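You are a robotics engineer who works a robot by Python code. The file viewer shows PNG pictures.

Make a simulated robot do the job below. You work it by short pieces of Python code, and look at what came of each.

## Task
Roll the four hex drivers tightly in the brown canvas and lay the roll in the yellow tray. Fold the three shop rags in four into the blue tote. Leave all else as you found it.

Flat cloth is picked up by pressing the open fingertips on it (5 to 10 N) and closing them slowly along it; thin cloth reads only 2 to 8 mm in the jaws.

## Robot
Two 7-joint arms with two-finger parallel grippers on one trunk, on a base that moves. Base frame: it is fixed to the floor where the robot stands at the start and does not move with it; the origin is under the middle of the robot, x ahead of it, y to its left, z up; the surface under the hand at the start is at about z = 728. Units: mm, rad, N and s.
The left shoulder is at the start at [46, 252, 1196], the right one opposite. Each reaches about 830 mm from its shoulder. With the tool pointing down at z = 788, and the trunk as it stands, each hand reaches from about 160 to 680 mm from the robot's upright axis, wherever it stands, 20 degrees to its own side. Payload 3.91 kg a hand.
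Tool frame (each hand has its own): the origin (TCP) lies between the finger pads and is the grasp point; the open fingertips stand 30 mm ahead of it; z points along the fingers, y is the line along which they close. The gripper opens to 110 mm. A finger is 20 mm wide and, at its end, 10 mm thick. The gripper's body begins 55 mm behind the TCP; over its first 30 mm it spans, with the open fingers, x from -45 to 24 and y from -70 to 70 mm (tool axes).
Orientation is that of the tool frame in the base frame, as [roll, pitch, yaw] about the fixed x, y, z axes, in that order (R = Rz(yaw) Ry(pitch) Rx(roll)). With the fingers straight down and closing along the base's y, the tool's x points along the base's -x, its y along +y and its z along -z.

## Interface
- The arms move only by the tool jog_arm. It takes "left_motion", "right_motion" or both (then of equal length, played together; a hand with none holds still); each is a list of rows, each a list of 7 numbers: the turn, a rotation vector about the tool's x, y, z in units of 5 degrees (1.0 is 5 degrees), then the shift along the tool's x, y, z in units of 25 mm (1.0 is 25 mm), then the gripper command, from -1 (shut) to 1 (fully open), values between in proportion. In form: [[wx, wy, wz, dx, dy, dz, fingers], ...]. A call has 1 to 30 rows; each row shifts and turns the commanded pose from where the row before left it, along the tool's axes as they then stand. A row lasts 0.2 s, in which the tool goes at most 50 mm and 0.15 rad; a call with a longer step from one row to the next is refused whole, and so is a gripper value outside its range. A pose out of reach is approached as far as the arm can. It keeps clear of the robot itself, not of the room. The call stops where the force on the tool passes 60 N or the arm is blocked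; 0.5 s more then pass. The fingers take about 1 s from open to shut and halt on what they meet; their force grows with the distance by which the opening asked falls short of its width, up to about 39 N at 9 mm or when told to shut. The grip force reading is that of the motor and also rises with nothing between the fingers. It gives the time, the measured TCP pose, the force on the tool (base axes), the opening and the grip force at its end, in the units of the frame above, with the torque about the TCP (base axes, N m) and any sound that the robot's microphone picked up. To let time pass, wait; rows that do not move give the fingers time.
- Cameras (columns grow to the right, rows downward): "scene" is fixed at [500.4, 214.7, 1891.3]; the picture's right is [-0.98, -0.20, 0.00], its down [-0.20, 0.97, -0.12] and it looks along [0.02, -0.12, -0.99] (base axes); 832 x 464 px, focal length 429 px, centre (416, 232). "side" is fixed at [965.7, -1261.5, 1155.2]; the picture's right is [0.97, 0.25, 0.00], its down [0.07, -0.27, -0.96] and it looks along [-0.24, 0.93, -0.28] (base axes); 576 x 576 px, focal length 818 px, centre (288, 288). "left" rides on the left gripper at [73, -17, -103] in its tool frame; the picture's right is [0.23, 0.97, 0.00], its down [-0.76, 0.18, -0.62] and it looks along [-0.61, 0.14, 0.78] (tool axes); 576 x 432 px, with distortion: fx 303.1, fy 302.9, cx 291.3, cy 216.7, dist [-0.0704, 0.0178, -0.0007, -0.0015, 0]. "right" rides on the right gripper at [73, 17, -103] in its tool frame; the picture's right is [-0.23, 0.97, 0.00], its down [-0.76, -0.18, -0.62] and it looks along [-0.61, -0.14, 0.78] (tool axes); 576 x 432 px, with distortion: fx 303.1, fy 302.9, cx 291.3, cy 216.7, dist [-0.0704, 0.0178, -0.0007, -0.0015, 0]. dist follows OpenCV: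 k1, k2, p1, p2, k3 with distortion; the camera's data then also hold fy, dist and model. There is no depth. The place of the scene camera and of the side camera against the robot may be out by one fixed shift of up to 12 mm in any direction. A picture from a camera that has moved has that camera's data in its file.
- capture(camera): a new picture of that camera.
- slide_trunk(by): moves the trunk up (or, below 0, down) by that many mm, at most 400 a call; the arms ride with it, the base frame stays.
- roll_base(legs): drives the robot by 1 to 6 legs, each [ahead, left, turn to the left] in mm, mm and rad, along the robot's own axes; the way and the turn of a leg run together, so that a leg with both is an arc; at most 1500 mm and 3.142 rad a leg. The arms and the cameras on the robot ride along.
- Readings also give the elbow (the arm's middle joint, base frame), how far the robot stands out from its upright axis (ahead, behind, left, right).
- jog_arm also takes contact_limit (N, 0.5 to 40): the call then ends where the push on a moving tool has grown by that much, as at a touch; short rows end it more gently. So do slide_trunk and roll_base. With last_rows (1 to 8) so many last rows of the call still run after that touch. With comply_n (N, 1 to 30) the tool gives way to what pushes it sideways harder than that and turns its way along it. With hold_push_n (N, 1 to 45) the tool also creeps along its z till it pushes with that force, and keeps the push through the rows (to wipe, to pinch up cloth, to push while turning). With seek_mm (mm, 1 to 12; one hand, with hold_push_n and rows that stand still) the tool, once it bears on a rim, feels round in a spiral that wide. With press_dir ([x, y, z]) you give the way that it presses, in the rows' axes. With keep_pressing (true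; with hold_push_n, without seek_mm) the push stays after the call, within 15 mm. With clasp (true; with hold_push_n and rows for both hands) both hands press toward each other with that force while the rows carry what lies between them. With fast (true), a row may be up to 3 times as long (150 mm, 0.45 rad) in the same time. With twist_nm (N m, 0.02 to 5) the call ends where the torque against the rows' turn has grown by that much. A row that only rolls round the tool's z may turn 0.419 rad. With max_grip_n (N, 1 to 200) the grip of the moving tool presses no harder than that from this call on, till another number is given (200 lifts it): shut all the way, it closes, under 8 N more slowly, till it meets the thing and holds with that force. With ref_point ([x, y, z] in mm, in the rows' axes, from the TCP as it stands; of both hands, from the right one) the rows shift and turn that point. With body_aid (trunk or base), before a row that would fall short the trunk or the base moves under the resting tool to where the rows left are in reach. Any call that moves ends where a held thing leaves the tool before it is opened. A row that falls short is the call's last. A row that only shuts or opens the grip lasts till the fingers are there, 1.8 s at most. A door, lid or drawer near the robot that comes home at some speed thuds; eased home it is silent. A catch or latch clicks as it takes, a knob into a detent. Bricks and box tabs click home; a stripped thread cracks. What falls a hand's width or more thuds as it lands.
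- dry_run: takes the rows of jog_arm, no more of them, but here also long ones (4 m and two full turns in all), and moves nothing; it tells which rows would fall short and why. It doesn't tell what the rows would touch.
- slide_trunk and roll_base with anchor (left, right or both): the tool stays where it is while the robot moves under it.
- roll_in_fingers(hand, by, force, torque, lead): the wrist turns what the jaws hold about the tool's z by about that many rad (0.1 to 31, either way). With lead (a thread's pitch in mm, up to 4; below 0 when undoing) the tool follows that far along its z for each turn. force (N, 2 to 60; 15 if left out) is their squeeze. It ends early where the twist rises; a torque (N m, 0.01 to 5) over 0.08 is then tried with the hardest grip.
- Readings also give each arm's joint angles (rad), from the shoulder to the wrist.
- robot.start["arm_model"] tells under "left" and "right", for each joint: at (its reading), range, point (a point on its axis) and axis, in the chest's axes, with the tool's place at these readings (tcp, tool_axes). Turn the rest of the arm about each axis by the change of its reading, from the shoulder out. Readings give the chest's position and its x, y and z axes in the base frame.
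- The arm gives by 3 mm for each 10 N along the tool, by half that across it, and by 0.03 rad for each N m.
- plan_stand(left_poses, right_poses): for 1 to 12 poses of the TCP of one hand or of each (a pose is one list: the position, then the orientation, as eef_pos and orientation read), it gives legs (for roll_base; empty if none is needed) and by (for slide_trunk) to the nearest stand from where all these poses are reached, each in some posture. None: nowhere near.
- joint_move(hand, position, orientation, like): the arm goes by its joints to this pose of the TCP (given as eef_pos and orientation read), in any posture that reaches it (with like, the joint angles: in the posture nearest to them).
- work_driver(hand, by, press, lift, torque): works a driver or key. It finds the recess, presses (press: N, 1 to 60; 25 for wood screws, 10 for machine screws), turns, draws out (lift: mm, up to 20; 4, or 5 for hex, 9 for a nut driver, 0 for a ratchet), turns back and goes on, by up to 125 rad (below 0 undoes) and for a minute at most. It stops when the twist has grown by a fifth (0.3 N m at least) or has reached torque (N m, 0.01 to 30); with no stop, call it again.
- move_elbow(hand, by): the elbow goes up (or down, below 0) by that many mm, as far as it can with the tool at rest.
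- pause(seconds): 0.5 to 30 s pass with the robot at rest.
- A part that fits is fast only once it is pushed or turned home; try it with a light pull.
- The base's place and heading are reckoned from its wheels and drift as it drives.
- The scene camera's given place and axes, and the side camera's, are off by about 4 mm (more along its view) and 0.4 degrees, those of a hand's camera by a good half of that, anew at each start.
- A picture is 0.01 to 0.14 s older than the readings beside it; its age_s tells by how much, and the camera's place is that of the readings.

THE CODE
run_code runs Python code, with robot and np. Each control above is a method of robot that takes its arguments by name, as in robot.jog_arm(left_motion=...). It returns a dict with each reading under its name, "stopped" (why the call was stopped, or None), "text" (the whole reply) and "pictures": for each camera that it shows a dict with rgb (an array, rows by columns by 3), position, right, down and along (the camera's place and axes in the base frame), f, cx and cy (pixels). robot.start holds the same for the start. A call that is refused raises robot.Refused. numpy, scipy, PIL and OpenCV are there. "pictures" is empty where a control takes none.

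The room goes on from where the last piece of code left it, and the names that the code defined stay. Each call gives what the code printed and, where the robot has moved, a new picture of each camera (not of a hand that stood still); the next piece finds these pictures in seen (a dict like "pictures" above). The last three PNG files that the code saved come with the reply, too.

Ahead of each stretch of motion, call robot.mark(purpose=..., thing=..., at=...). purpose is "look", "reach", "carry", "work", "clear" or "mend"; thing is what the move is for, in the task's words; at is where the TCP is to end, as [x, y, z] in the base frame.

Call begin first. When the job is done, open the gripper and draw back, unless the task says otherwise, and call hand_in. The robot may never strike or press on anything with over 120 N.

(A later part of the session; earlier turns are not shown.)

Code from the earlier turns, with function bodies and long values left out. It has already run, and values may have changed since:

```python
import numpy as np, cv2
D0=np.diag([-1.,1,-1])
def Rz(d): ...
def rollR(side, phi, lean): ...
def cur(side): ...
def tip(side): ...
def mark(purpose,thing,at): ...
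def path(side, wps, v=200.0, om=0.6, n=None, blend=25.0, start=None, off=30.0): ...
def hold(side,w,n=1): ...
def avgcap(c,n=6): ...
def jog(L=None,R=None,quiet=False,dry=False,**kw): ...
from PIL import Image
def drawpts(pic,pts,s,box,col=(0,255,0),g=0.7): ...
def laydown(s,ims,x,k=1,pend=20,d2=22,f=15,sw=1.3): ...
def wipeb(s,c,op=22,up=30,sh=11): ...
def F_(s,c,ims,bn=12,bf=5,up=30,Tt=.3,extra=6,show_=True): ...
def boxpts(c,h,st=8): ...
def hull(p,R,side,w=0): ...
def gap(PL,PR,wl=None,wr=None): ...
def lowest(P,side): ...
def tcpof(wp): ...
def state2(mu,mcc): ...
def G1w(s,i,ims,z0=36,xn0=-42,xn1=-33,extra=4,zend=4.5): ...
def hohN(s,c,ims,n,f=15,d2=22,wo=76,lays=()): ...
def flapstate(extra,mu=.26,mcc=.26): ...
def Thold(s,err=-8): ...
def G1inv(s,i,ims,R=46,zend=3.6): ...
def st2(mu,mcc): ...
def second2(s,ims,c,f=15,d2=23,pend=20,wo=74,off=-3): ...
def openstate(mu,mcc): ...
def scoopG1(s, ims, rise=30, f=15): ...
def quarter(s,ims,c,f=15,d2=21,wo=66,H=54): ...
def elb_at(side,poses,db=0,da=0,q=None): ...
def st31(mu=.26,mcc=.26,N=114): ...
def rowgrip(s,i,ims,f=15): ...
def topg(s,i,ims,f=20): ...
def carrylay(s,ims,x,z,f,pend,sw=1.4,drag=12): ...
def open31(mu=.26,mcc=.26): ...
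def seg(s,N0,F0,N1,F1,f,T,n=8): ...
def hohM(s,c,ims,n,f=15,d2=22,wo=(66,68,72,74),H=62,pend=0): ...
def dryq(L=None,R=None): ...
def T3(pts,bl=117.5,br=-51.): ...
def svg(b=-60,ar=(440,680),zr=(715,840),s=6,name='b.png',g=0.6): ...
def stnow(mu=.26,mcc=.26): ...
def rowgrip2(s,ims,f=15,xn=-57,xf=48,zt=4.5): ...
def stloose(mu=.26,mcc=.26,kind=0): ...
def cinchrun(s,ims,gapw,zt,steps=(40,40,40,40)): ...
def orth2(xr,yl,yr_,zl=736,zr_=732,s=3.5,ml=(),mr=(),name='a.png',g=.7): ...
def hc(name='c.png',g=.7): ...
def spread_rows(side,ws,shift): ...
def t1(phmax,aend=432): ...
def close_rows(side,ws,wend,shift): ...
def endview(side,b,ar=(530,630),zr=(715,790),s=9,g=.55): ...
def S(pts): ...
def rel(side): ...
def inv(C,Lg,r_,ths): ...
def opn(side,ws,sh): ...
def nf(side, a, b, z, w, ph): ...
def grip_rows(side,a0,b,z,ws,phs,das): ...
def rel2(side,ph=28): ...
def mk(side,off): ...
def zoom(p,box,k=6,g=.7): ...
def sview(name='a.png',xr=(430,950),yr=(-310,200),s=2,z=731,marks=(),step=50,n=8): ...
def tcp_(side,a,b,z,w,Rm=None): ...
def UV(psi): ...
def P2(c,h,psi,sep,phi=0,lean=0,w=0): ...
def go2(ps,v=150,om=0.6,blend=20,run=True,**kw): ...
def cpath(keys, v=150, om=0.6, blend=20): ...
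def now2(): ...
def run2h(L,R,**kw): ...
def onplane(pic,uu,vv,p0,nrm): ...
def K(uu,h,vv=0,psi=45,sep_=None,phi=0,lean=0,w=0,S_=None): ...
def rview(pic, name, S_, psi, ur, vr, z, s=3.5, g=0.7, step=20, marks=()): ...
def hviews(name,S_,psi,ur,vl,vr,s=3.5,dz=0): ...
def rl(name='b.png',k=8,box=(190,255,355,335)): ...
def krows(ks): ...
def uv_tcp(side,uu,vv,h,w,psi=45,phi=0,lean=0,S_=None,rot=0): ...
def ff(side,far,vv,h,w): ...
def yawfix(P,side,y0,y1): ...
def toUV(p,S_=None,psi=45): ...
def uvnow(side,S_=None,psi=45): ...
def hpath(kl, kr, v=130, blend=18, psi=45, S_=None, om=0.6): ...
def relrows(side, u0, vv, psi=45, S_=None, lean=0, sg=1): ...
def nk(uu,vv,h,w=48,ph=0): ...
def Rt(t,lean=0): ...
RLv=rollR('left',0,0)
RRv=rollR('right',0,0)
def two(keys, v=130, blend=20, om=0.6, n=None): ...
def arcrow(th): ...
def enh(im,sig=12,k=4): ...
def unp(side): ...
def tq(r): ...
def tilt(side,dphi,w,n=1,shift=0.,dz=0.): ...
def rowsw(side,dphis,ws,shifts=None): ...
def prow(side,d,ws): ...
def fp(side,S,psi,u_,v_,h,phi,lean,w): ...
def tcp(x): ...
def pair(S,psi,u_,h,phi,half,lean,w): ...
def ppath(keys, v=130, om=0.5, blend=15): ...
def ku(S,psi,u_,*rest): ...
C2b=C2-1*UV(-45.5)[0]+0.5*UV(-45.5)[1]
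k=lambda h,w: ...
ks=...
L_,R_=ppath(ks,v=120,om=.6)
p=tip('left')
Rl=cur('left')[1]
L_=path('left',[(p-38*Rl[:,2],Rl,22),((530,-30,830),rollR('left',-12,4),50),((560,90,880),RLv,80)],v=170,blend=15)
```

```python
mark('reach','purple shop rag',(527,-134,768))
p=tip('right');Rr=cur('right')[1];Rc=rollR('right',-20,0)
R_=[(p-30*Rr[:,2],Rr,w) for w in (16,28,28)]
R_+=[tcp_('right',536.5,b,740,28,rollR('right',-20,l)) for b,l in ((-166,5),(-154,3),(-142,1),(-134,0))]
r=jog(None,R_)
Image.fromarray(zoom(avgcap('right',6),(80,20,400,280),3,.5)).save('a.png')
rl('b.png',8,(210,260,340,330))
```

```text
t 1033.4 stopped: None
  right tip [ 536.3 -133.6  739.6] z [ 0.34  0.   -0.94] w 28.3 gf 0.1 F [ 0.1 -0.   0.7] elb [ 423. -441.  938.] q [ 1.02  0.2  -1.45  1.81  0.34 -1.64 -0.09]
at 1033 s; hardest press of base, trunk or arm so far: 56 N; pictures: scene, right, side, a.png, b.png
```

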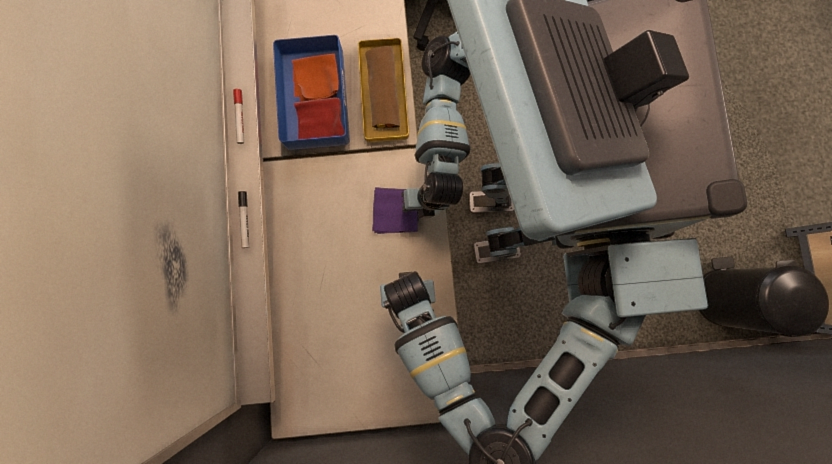

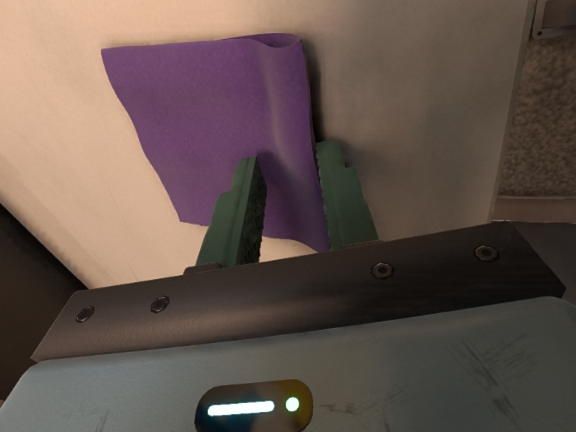

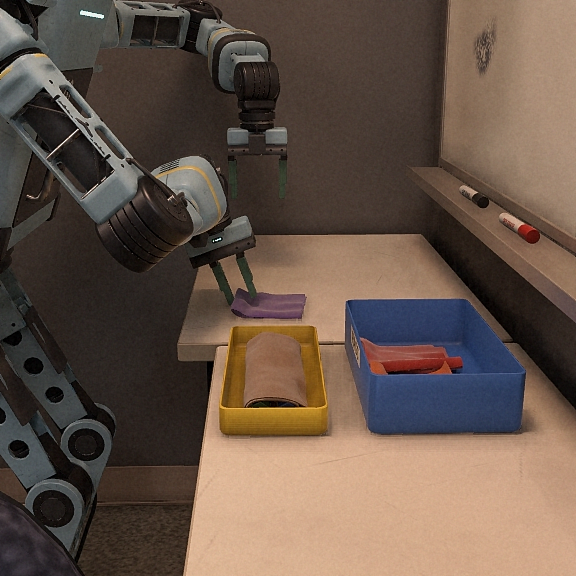

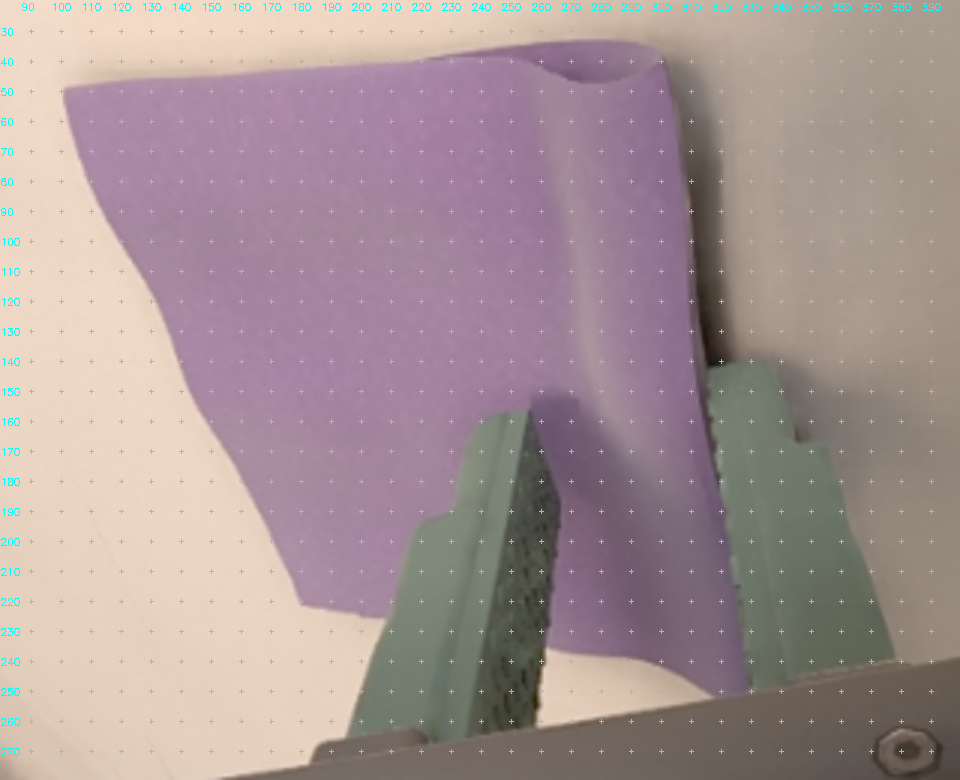

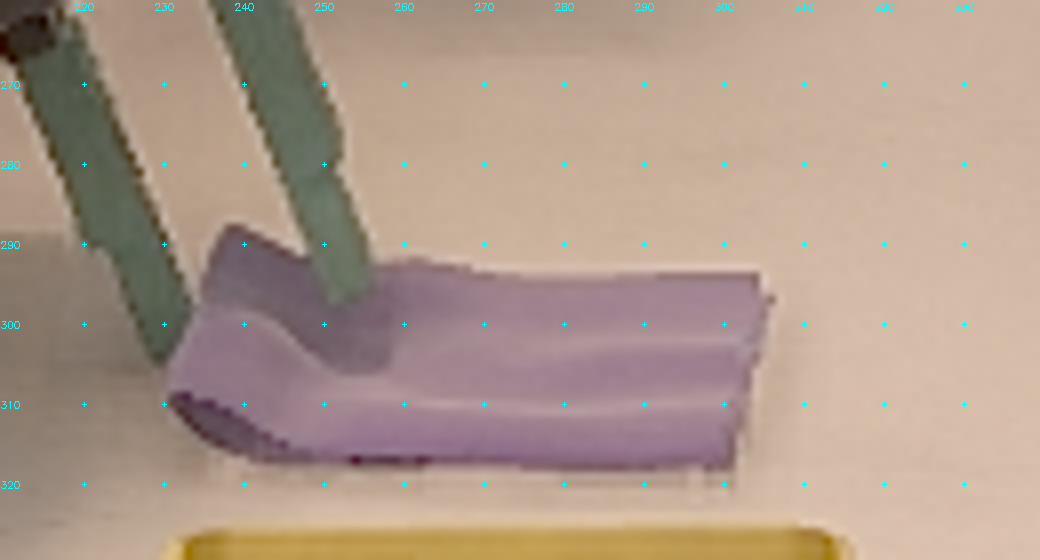

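```python
RRq=rollR('right',-3,0)
R_=[tcp_('right',a,-134,z,w,rollR('right',ph,0)) for a,z,w,ph in ((537,738,32,-14),(537.5,736,35,-8),(537.5,733.5,35,-3))]
r=jog(None,R_,quiet=True)
ws=[35,35,35,31,27,23,19,15,11,0,0]
r=jog(None,prow('right',(0,0,0),ws),hold_push_n=4,max_grip_n=200)
Image.fromarray(zoom(avgcap('right',6),(80,20,400,280),3,.5)).save('a.png')
rl('b.png',8,(210,260,340,330))
```

```text
t 1047.0 stopped: None
  right tip [ 537.5 -134.1  728.8] z [ 0.05  0.   -1.  ] w 3.6 gf 19.1 F [-0.3  0.7  3.7] elb [ 431. -428.  944.] q [ 1.03  0.16 -1.32  1.64  0.65 -1.64 -0.26]
at 1047 s; hardest press of base, trunk or arm so far: 56 N; pictures: scene, right, side, a.png, b.png
```

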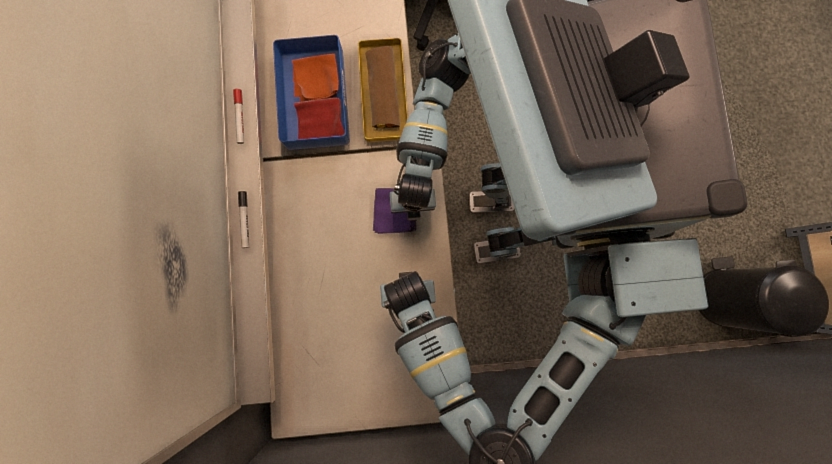

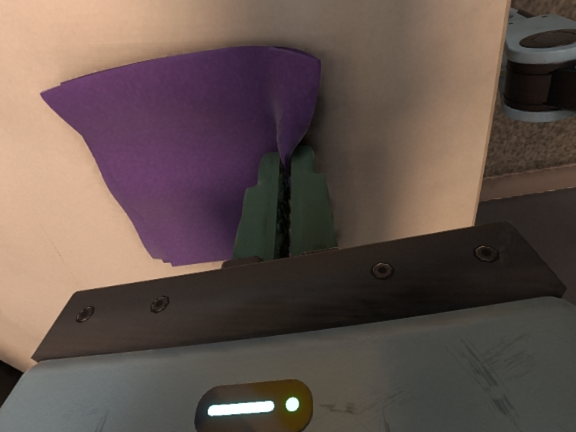

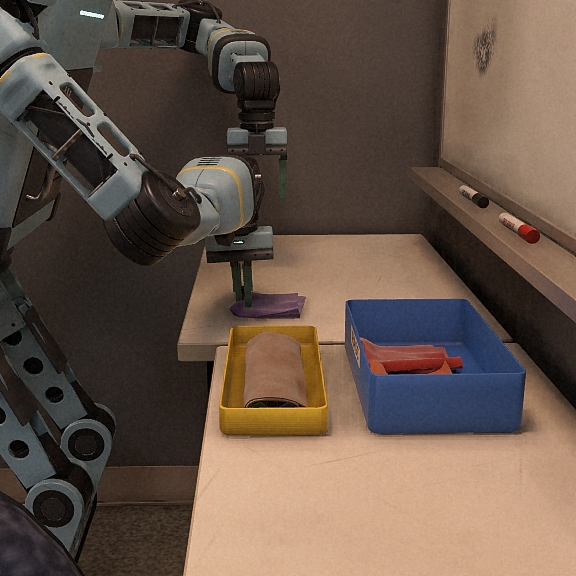

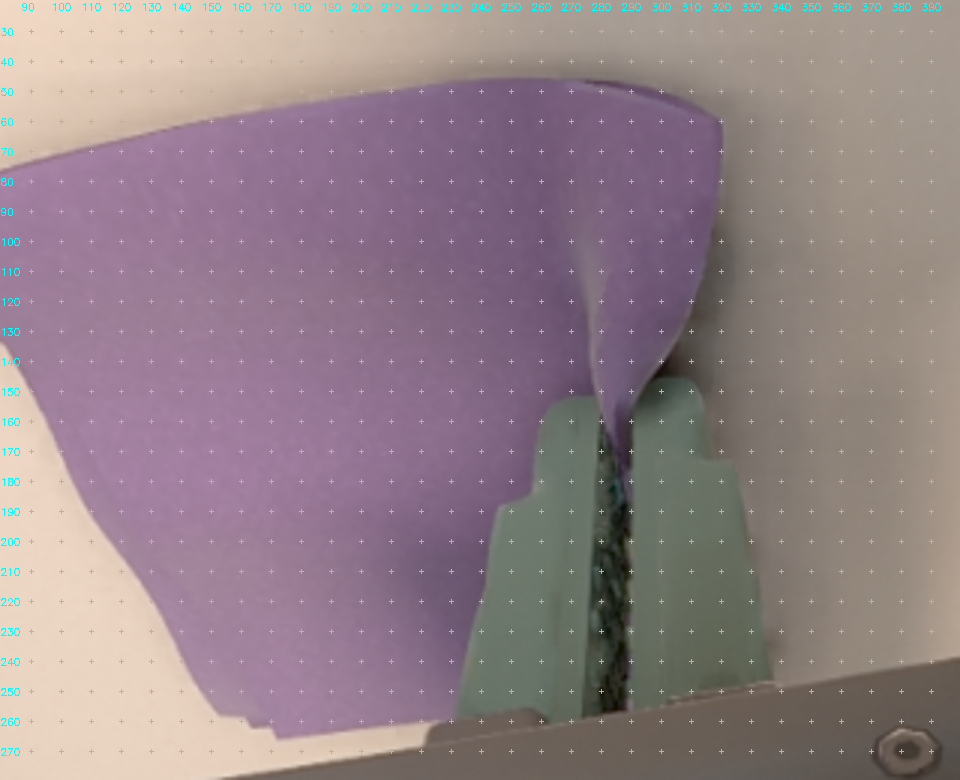

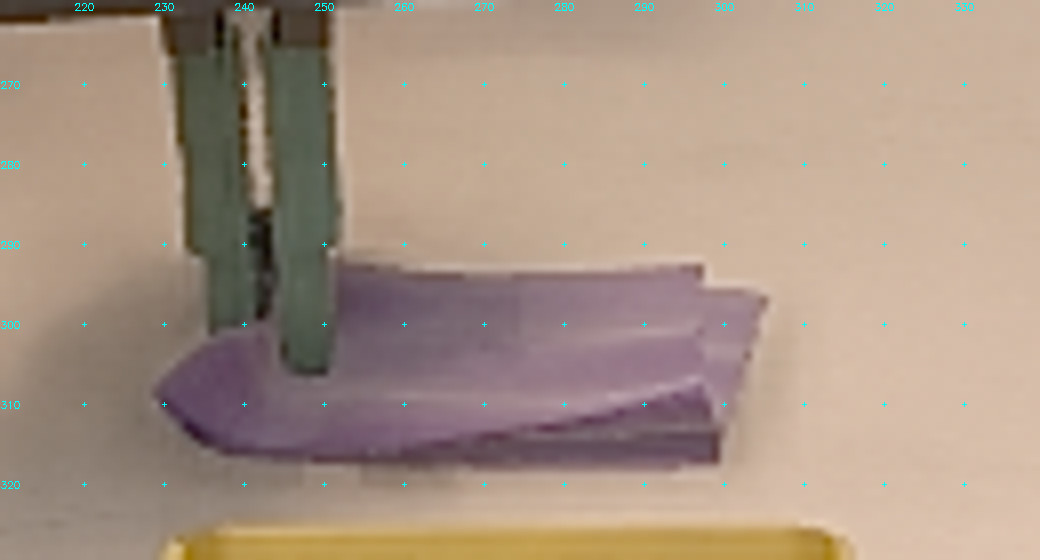

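```python
mark('carry','purple shop rag',(778,-500,945))
R_=hold('right',0,1)+path('right',[((552,-135,780),RRv,0),((590,-145,850),RRv,0),((690,-270,915),Rz(45)@D0,0),((775,-420,920),D0,0),((778,-500,915),D0,0)],v=160,om=0.6,blend=30)
t=dryq(None,R_);print(len(R_),t[:100])
if t.startswith('every'): r=jog(None,R_)
rl('b.png',5,(340,200,540,390))
Image.fromarray(zoom(avgcap('right',6),(170,0,470,280),3,.55)).save('a.png')
```

```text
22 every row is in reach
t 1051.9 stopped: None
  right tip [ 778.  -499.7  914.2] z [-0.  0. -1.] w 3.1 gf 38.8 F [0.  0.5 0.6] elb [ 482. -582. 1107.] q [ 1.54  0.64 -1.02  1.11  1.16 -1.7   0.36]
at 1053 s; hardest press of base, trunk or arm so far: 56 N; pictures: scene, right, side, b.png, a.png
```

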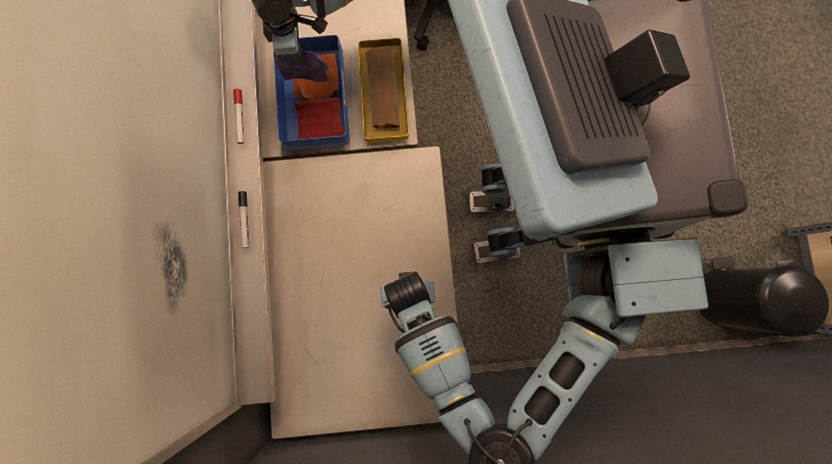

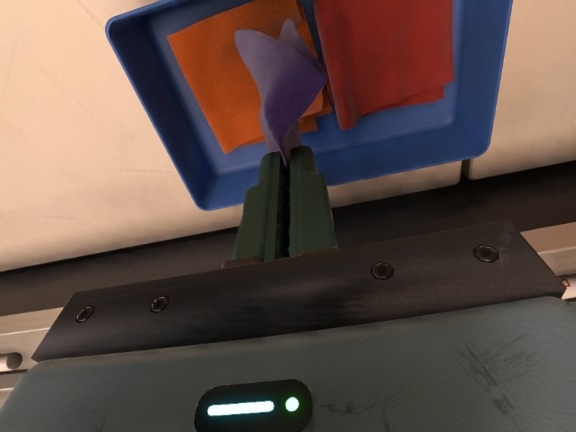

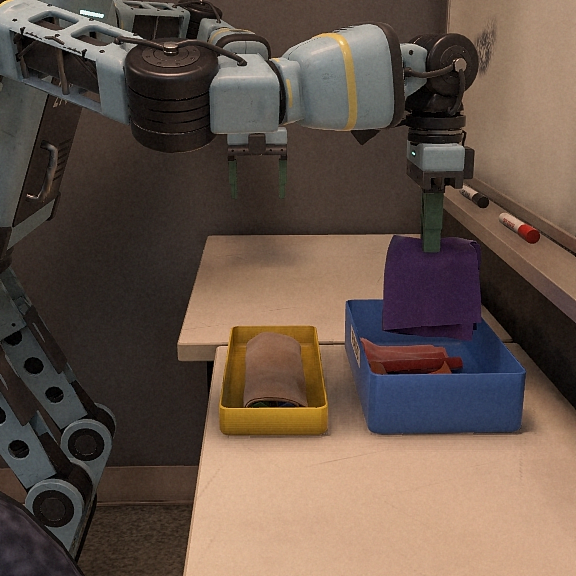

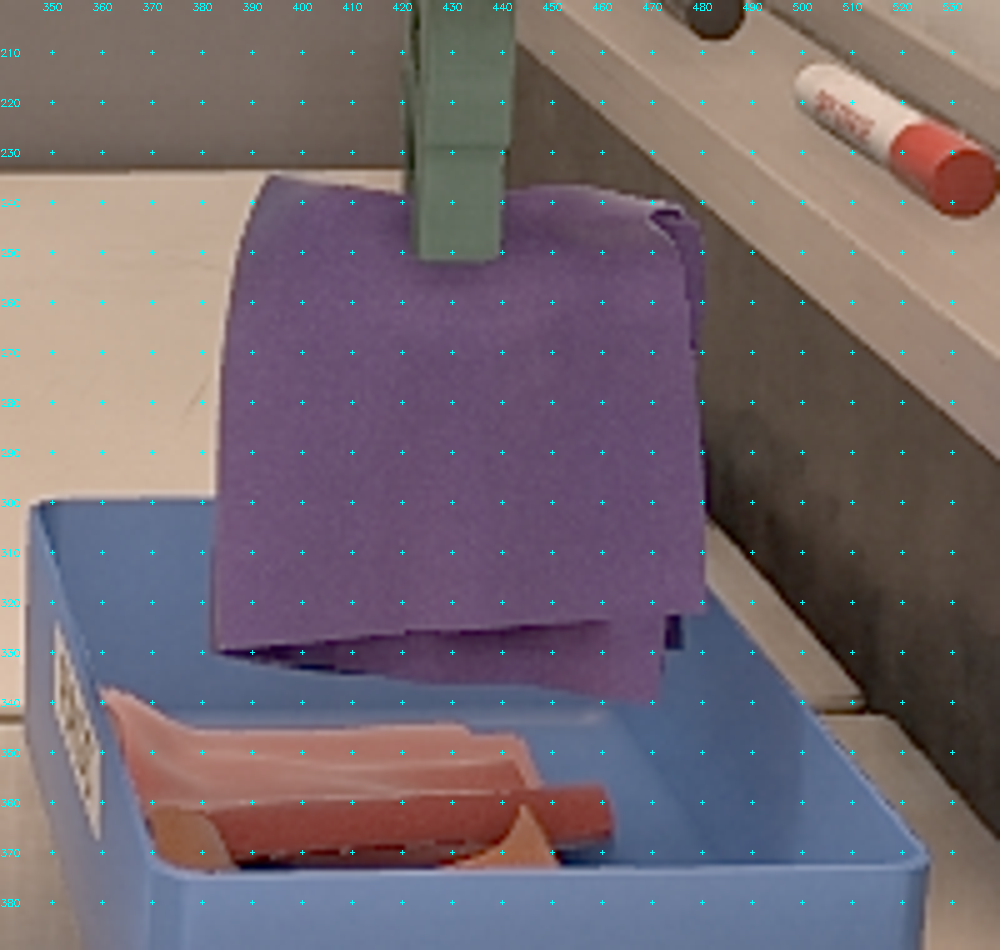

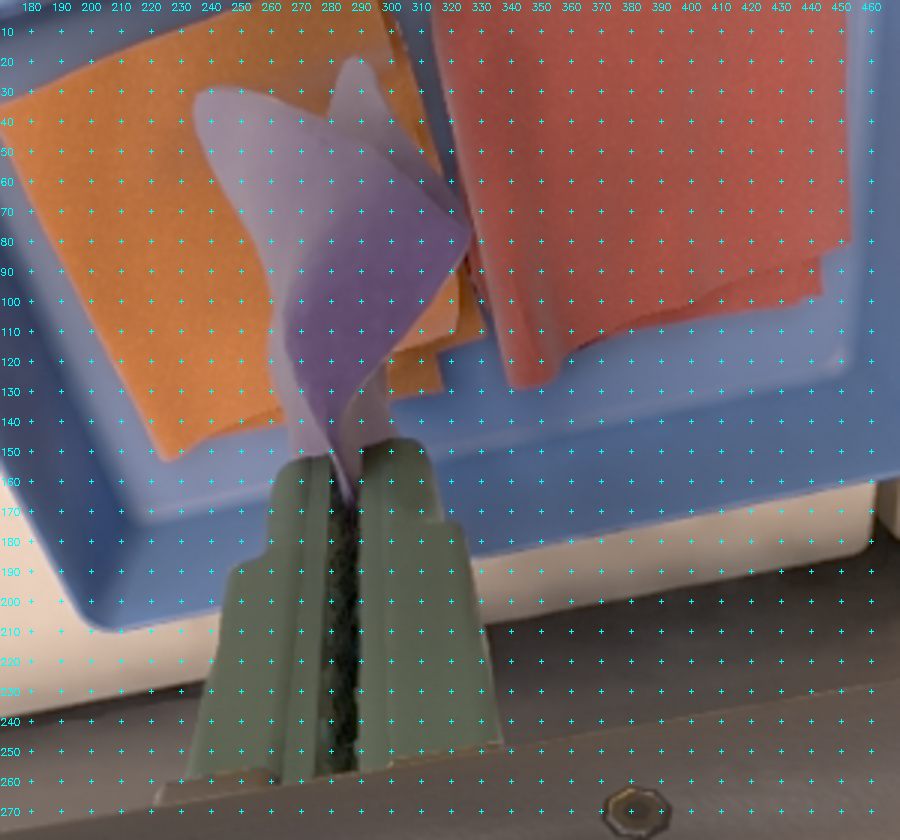

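```python
mark('carry','purple shop rag',(778,-480,791))
ks=[(-548,880,-8),(-567,846,-15),(-556,829,-18),(-526,800,-24),(-504,776,-28),(-495,764,-28)]
R_=path('right',[((778,b,z),Rt(t),0) for b,z,t in ks],v=100,blend=10)
t=dryq(None,R_);print(len(R_),t[:200])
if t.startswith('every'): r=jog(None,R_)
rl('b.png',5,(340,250,540,390))
rview(avgcap('right',4),'a.png',np.array([0,0]),0,(690,880),(-630,-430),745,s=4,g=.55,step=20)
sc=sview('c.png',xr=(680,900),yr=(-650,-310),s=3)
```

```text
12 every row is in reach
t 1055.9 stopped: None
  right tip [ 778.6 -495.7  764.5] z [-0.   -0.47 -0.88] w 3.1 gf 39.4 F [-0.1 -0.2  0.7] elb [ 502. -492. 1051.] q [ 1.43  0.35 -1.32  0.8   0.75 -1.53  0.52]
at 1056 s; hardest press of base, trunk or arm so far: 56 N; pictures: scene, right, side, b.png, a.png, c.png
```

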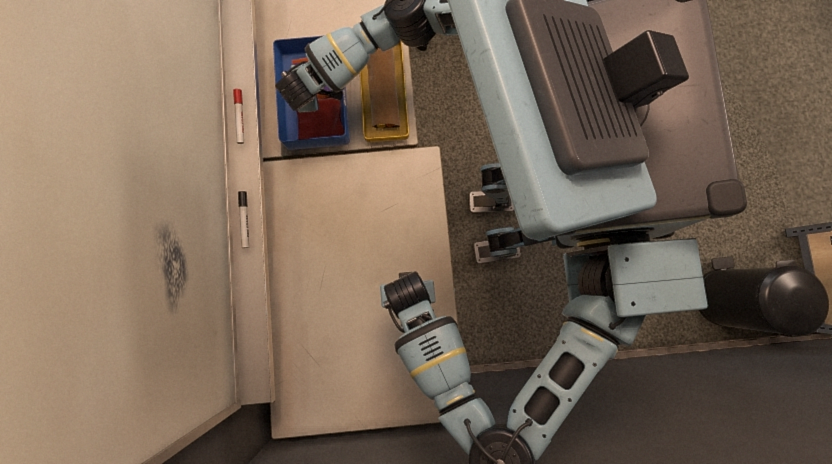

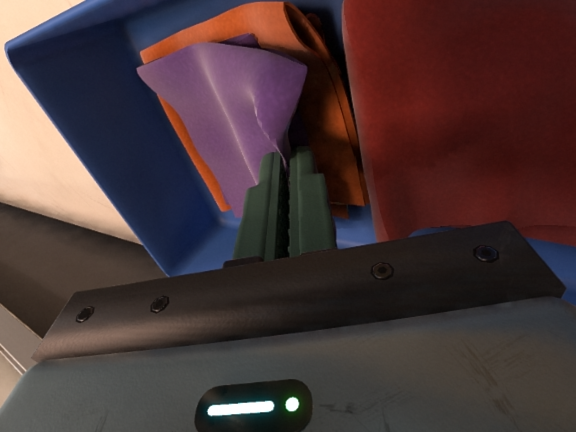

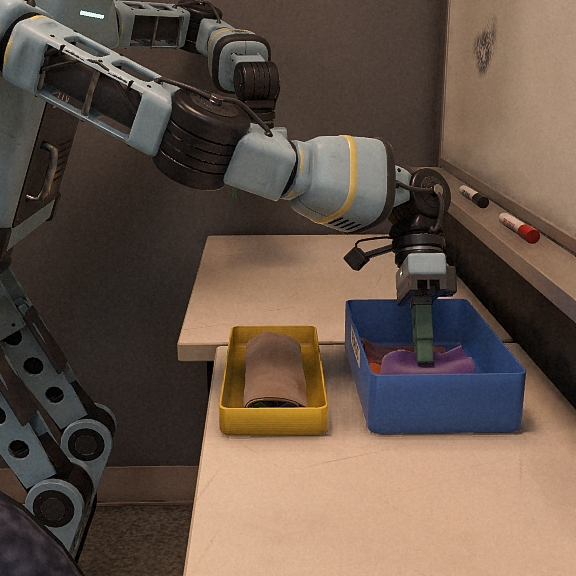

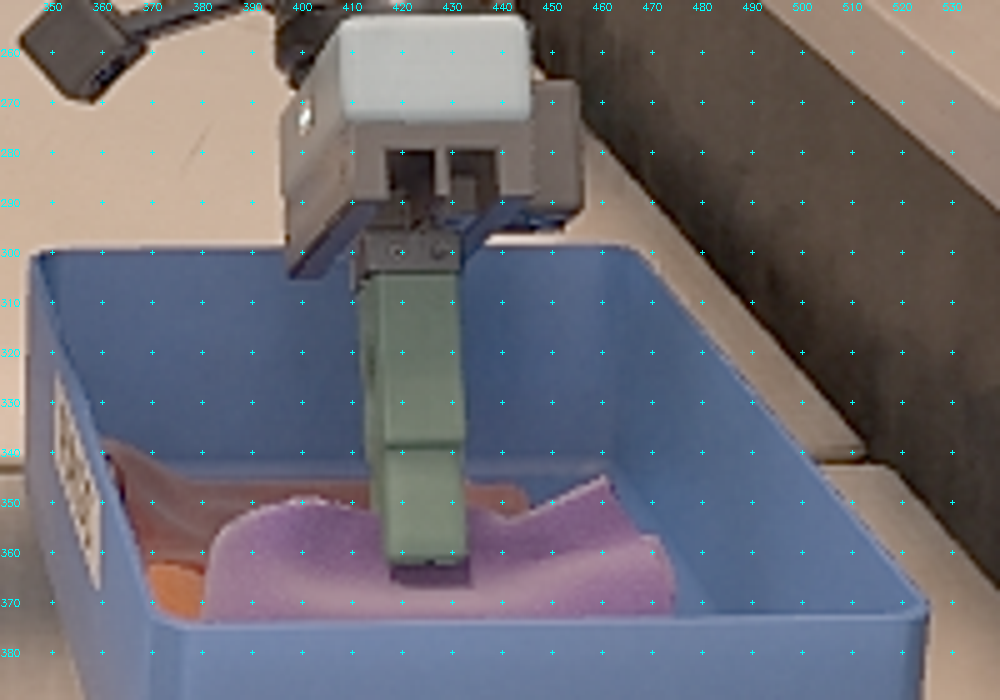

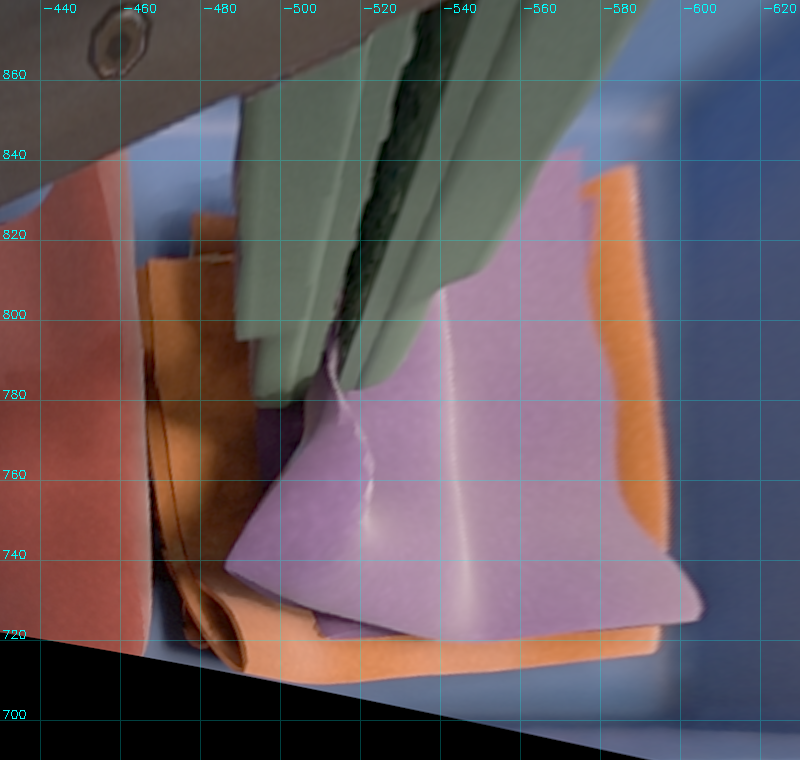

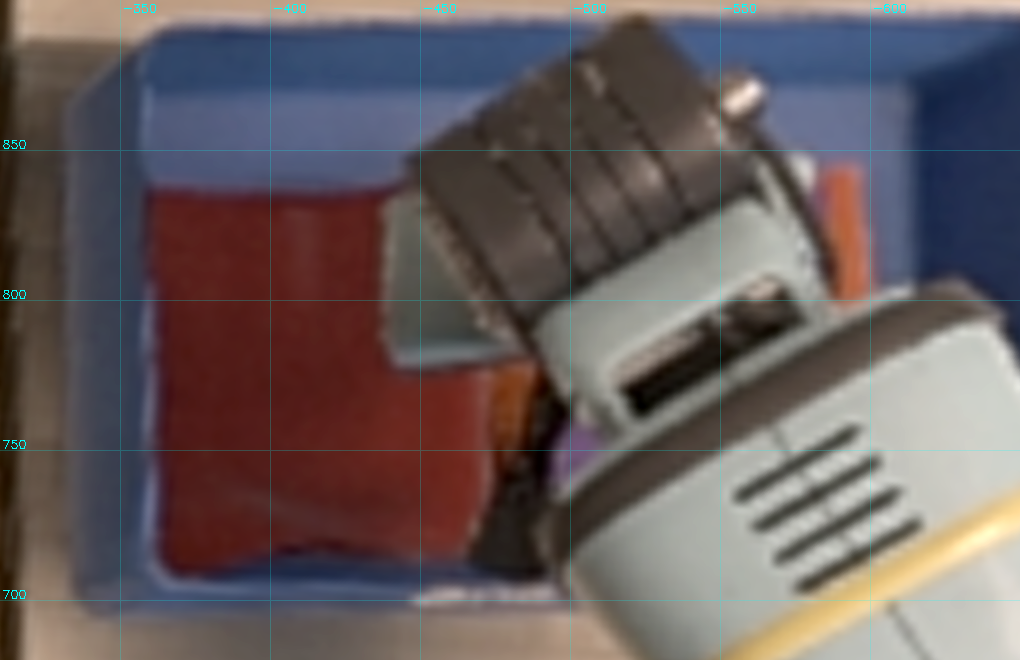

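```python
Rr=Rt(-28)
R_=[tcp_('right',778,-489,761,0,Rr),tcp_('right',778,-483,757,0,Rr)]
r=jog(None,R_,quiet=True)
mark('clear','purple shop rag',(730,-400,920))
R_=[tcp_('right',778,-483,757,12,Rr),tcp_('right',778,-483,758,22,Rr),tcp_('right',778,-483,758,22,Rr)]
r=jog(None,R_,quiet=True)
R_=path('right',[((778,-466,785),Rr,22),((775,-455,840),Rt(-15),22),((745,-470,875),D0,22)],v=120,blend=15)
t=dryq(None,R_);print(len(R_),t[:200])
if t.startswith('every'): r=jog(None,R_)
rl('b.png',5,(340,250,540,390))
pr=avgcap('right',8)
rview(pr,'a.png',np.array([0,0]),0,(690,880),(-630,-320),742,s=4,g=.55,step=20)
Image.fromarray(zoom(pr,(100,0,500,250),3,.55)).save('c.png')
```

```text
7 every row is in reach
t 1059.4 stopped: None
  right tip [ 745.6 -470.4  875.8] z [-0.    0.01 -1.  ] w 22.1 gf 0.1 F [0.3 0.2 0.4] elb [ 463. -595. 1078.] q [ 1.41  0.68 -1.01  1.31  1.14 -1.67  0.49]
at 1059 s; hardest press of base, trunk or arm so far: 56 N; pictures: scene, right, side, b.png, a.png, c.png
```

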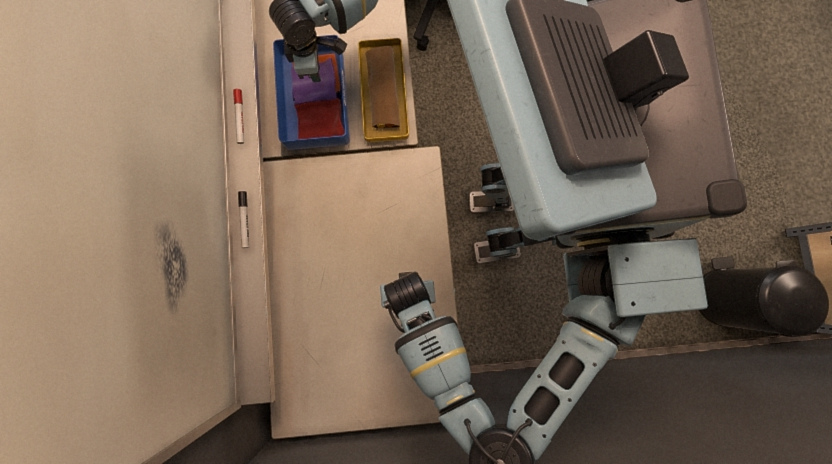

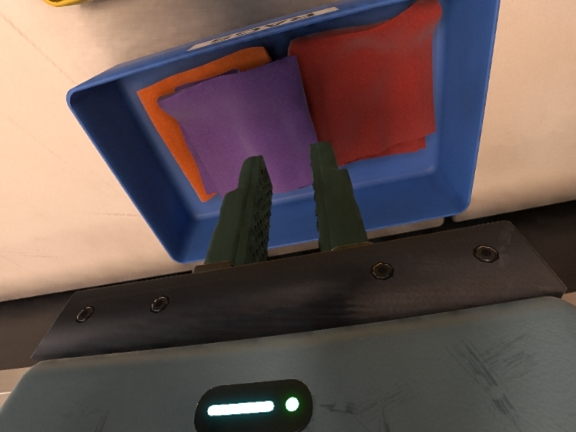

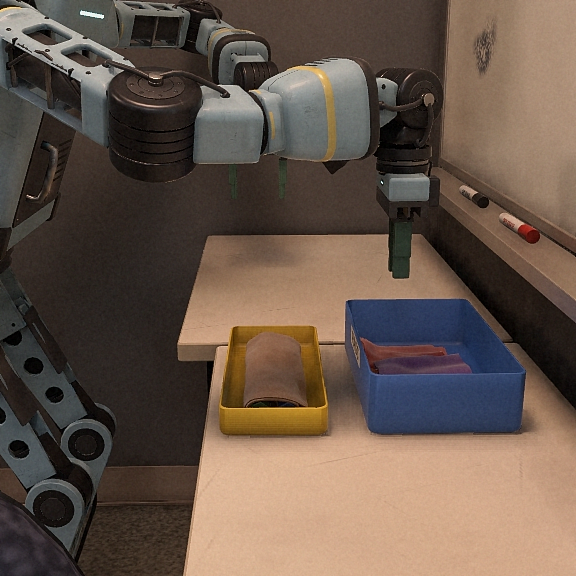

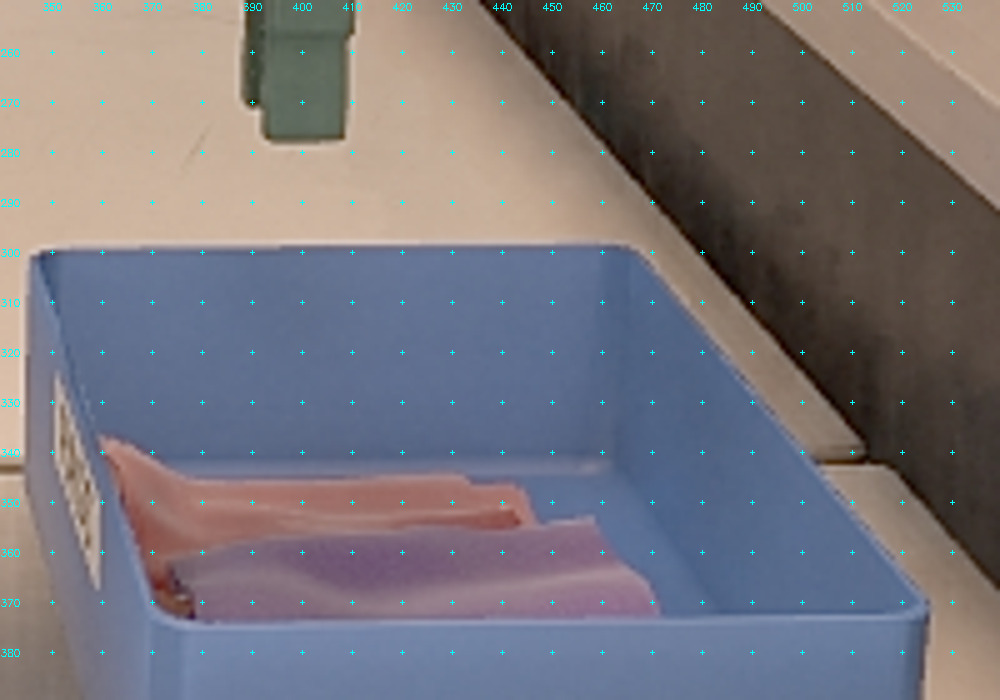

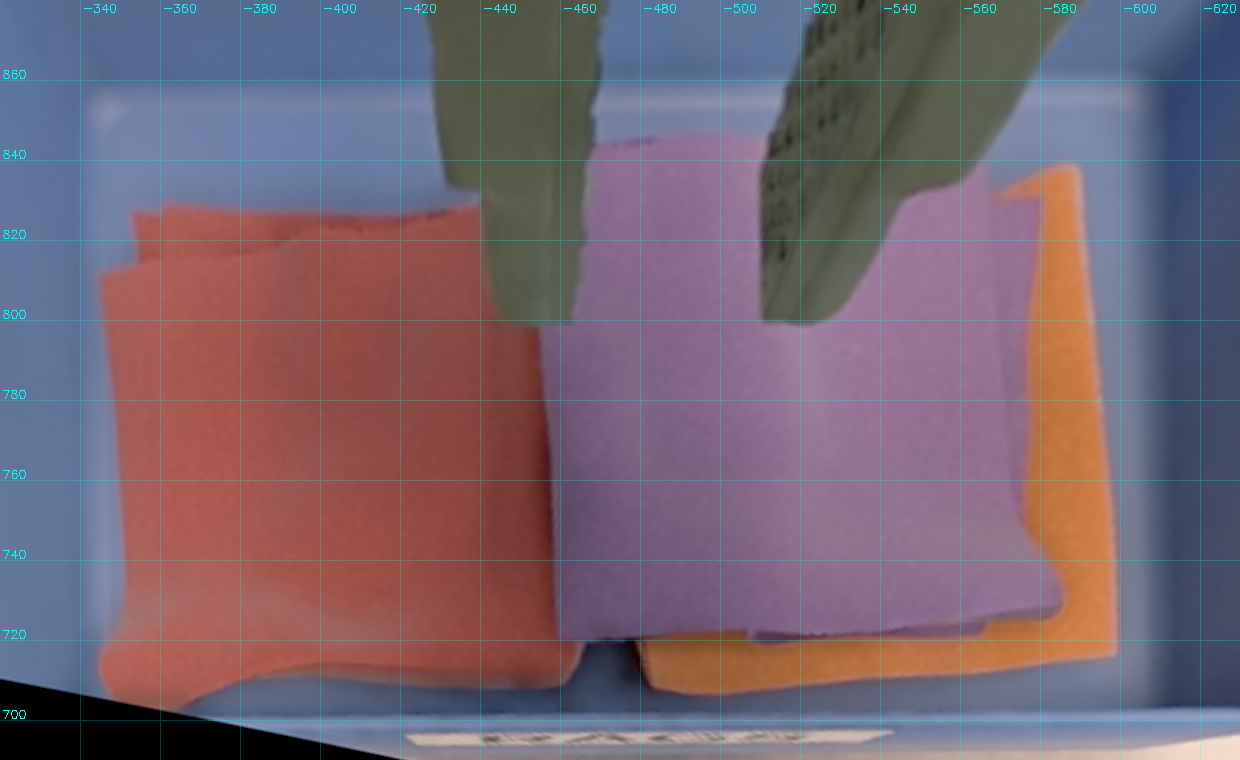

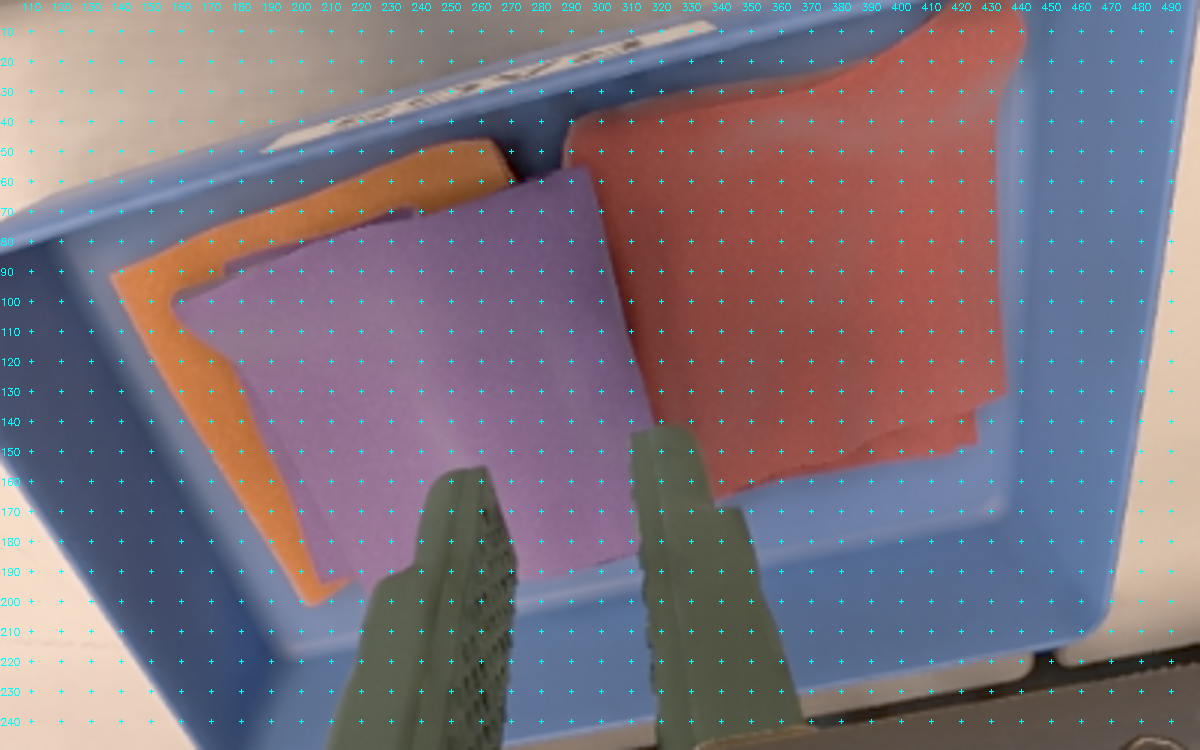

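```python
mark('clear','shop rags',(560,-270,930))
R_=path('right',[((660,-400,900),D0,60),((560,-270,900),D0,80)],v=170,blend=25)
t=dryq(None,R_);print(len(R_),t[:200])
if t.startswith('every'): r=jog(None,R_)
sc=sview('a.png',xr=(490,900),yr=(-670,-300),s=2.6,z=740,n=16)
sd=avgcap('side',12);Image.fromarray(zoom(sd,(205,285,540,445),4,.6)).save('b.png')
Image.fromarray(zoom(avgcap('right',8),(0,0,288,260),4,.6)).save('c.png')
```

```text
10 every row is in reach
t 1061.9 stopped: None
  right tip [ 560.3 -269.9  899.9] z [-0.01 -0.01 -1.  ] w 78.3 gf 0.2 F [-0.1  0.1  0.7] elb [ 481. -564. 1076.] q [ 1.46  0.58 -1.3   2.06  1.24 -1.75  1.41]
at 1062 s; hardest press of base, trunk or arm so far: 56 N; pictures: scene, right, side, a.png, b.png, c.png
```

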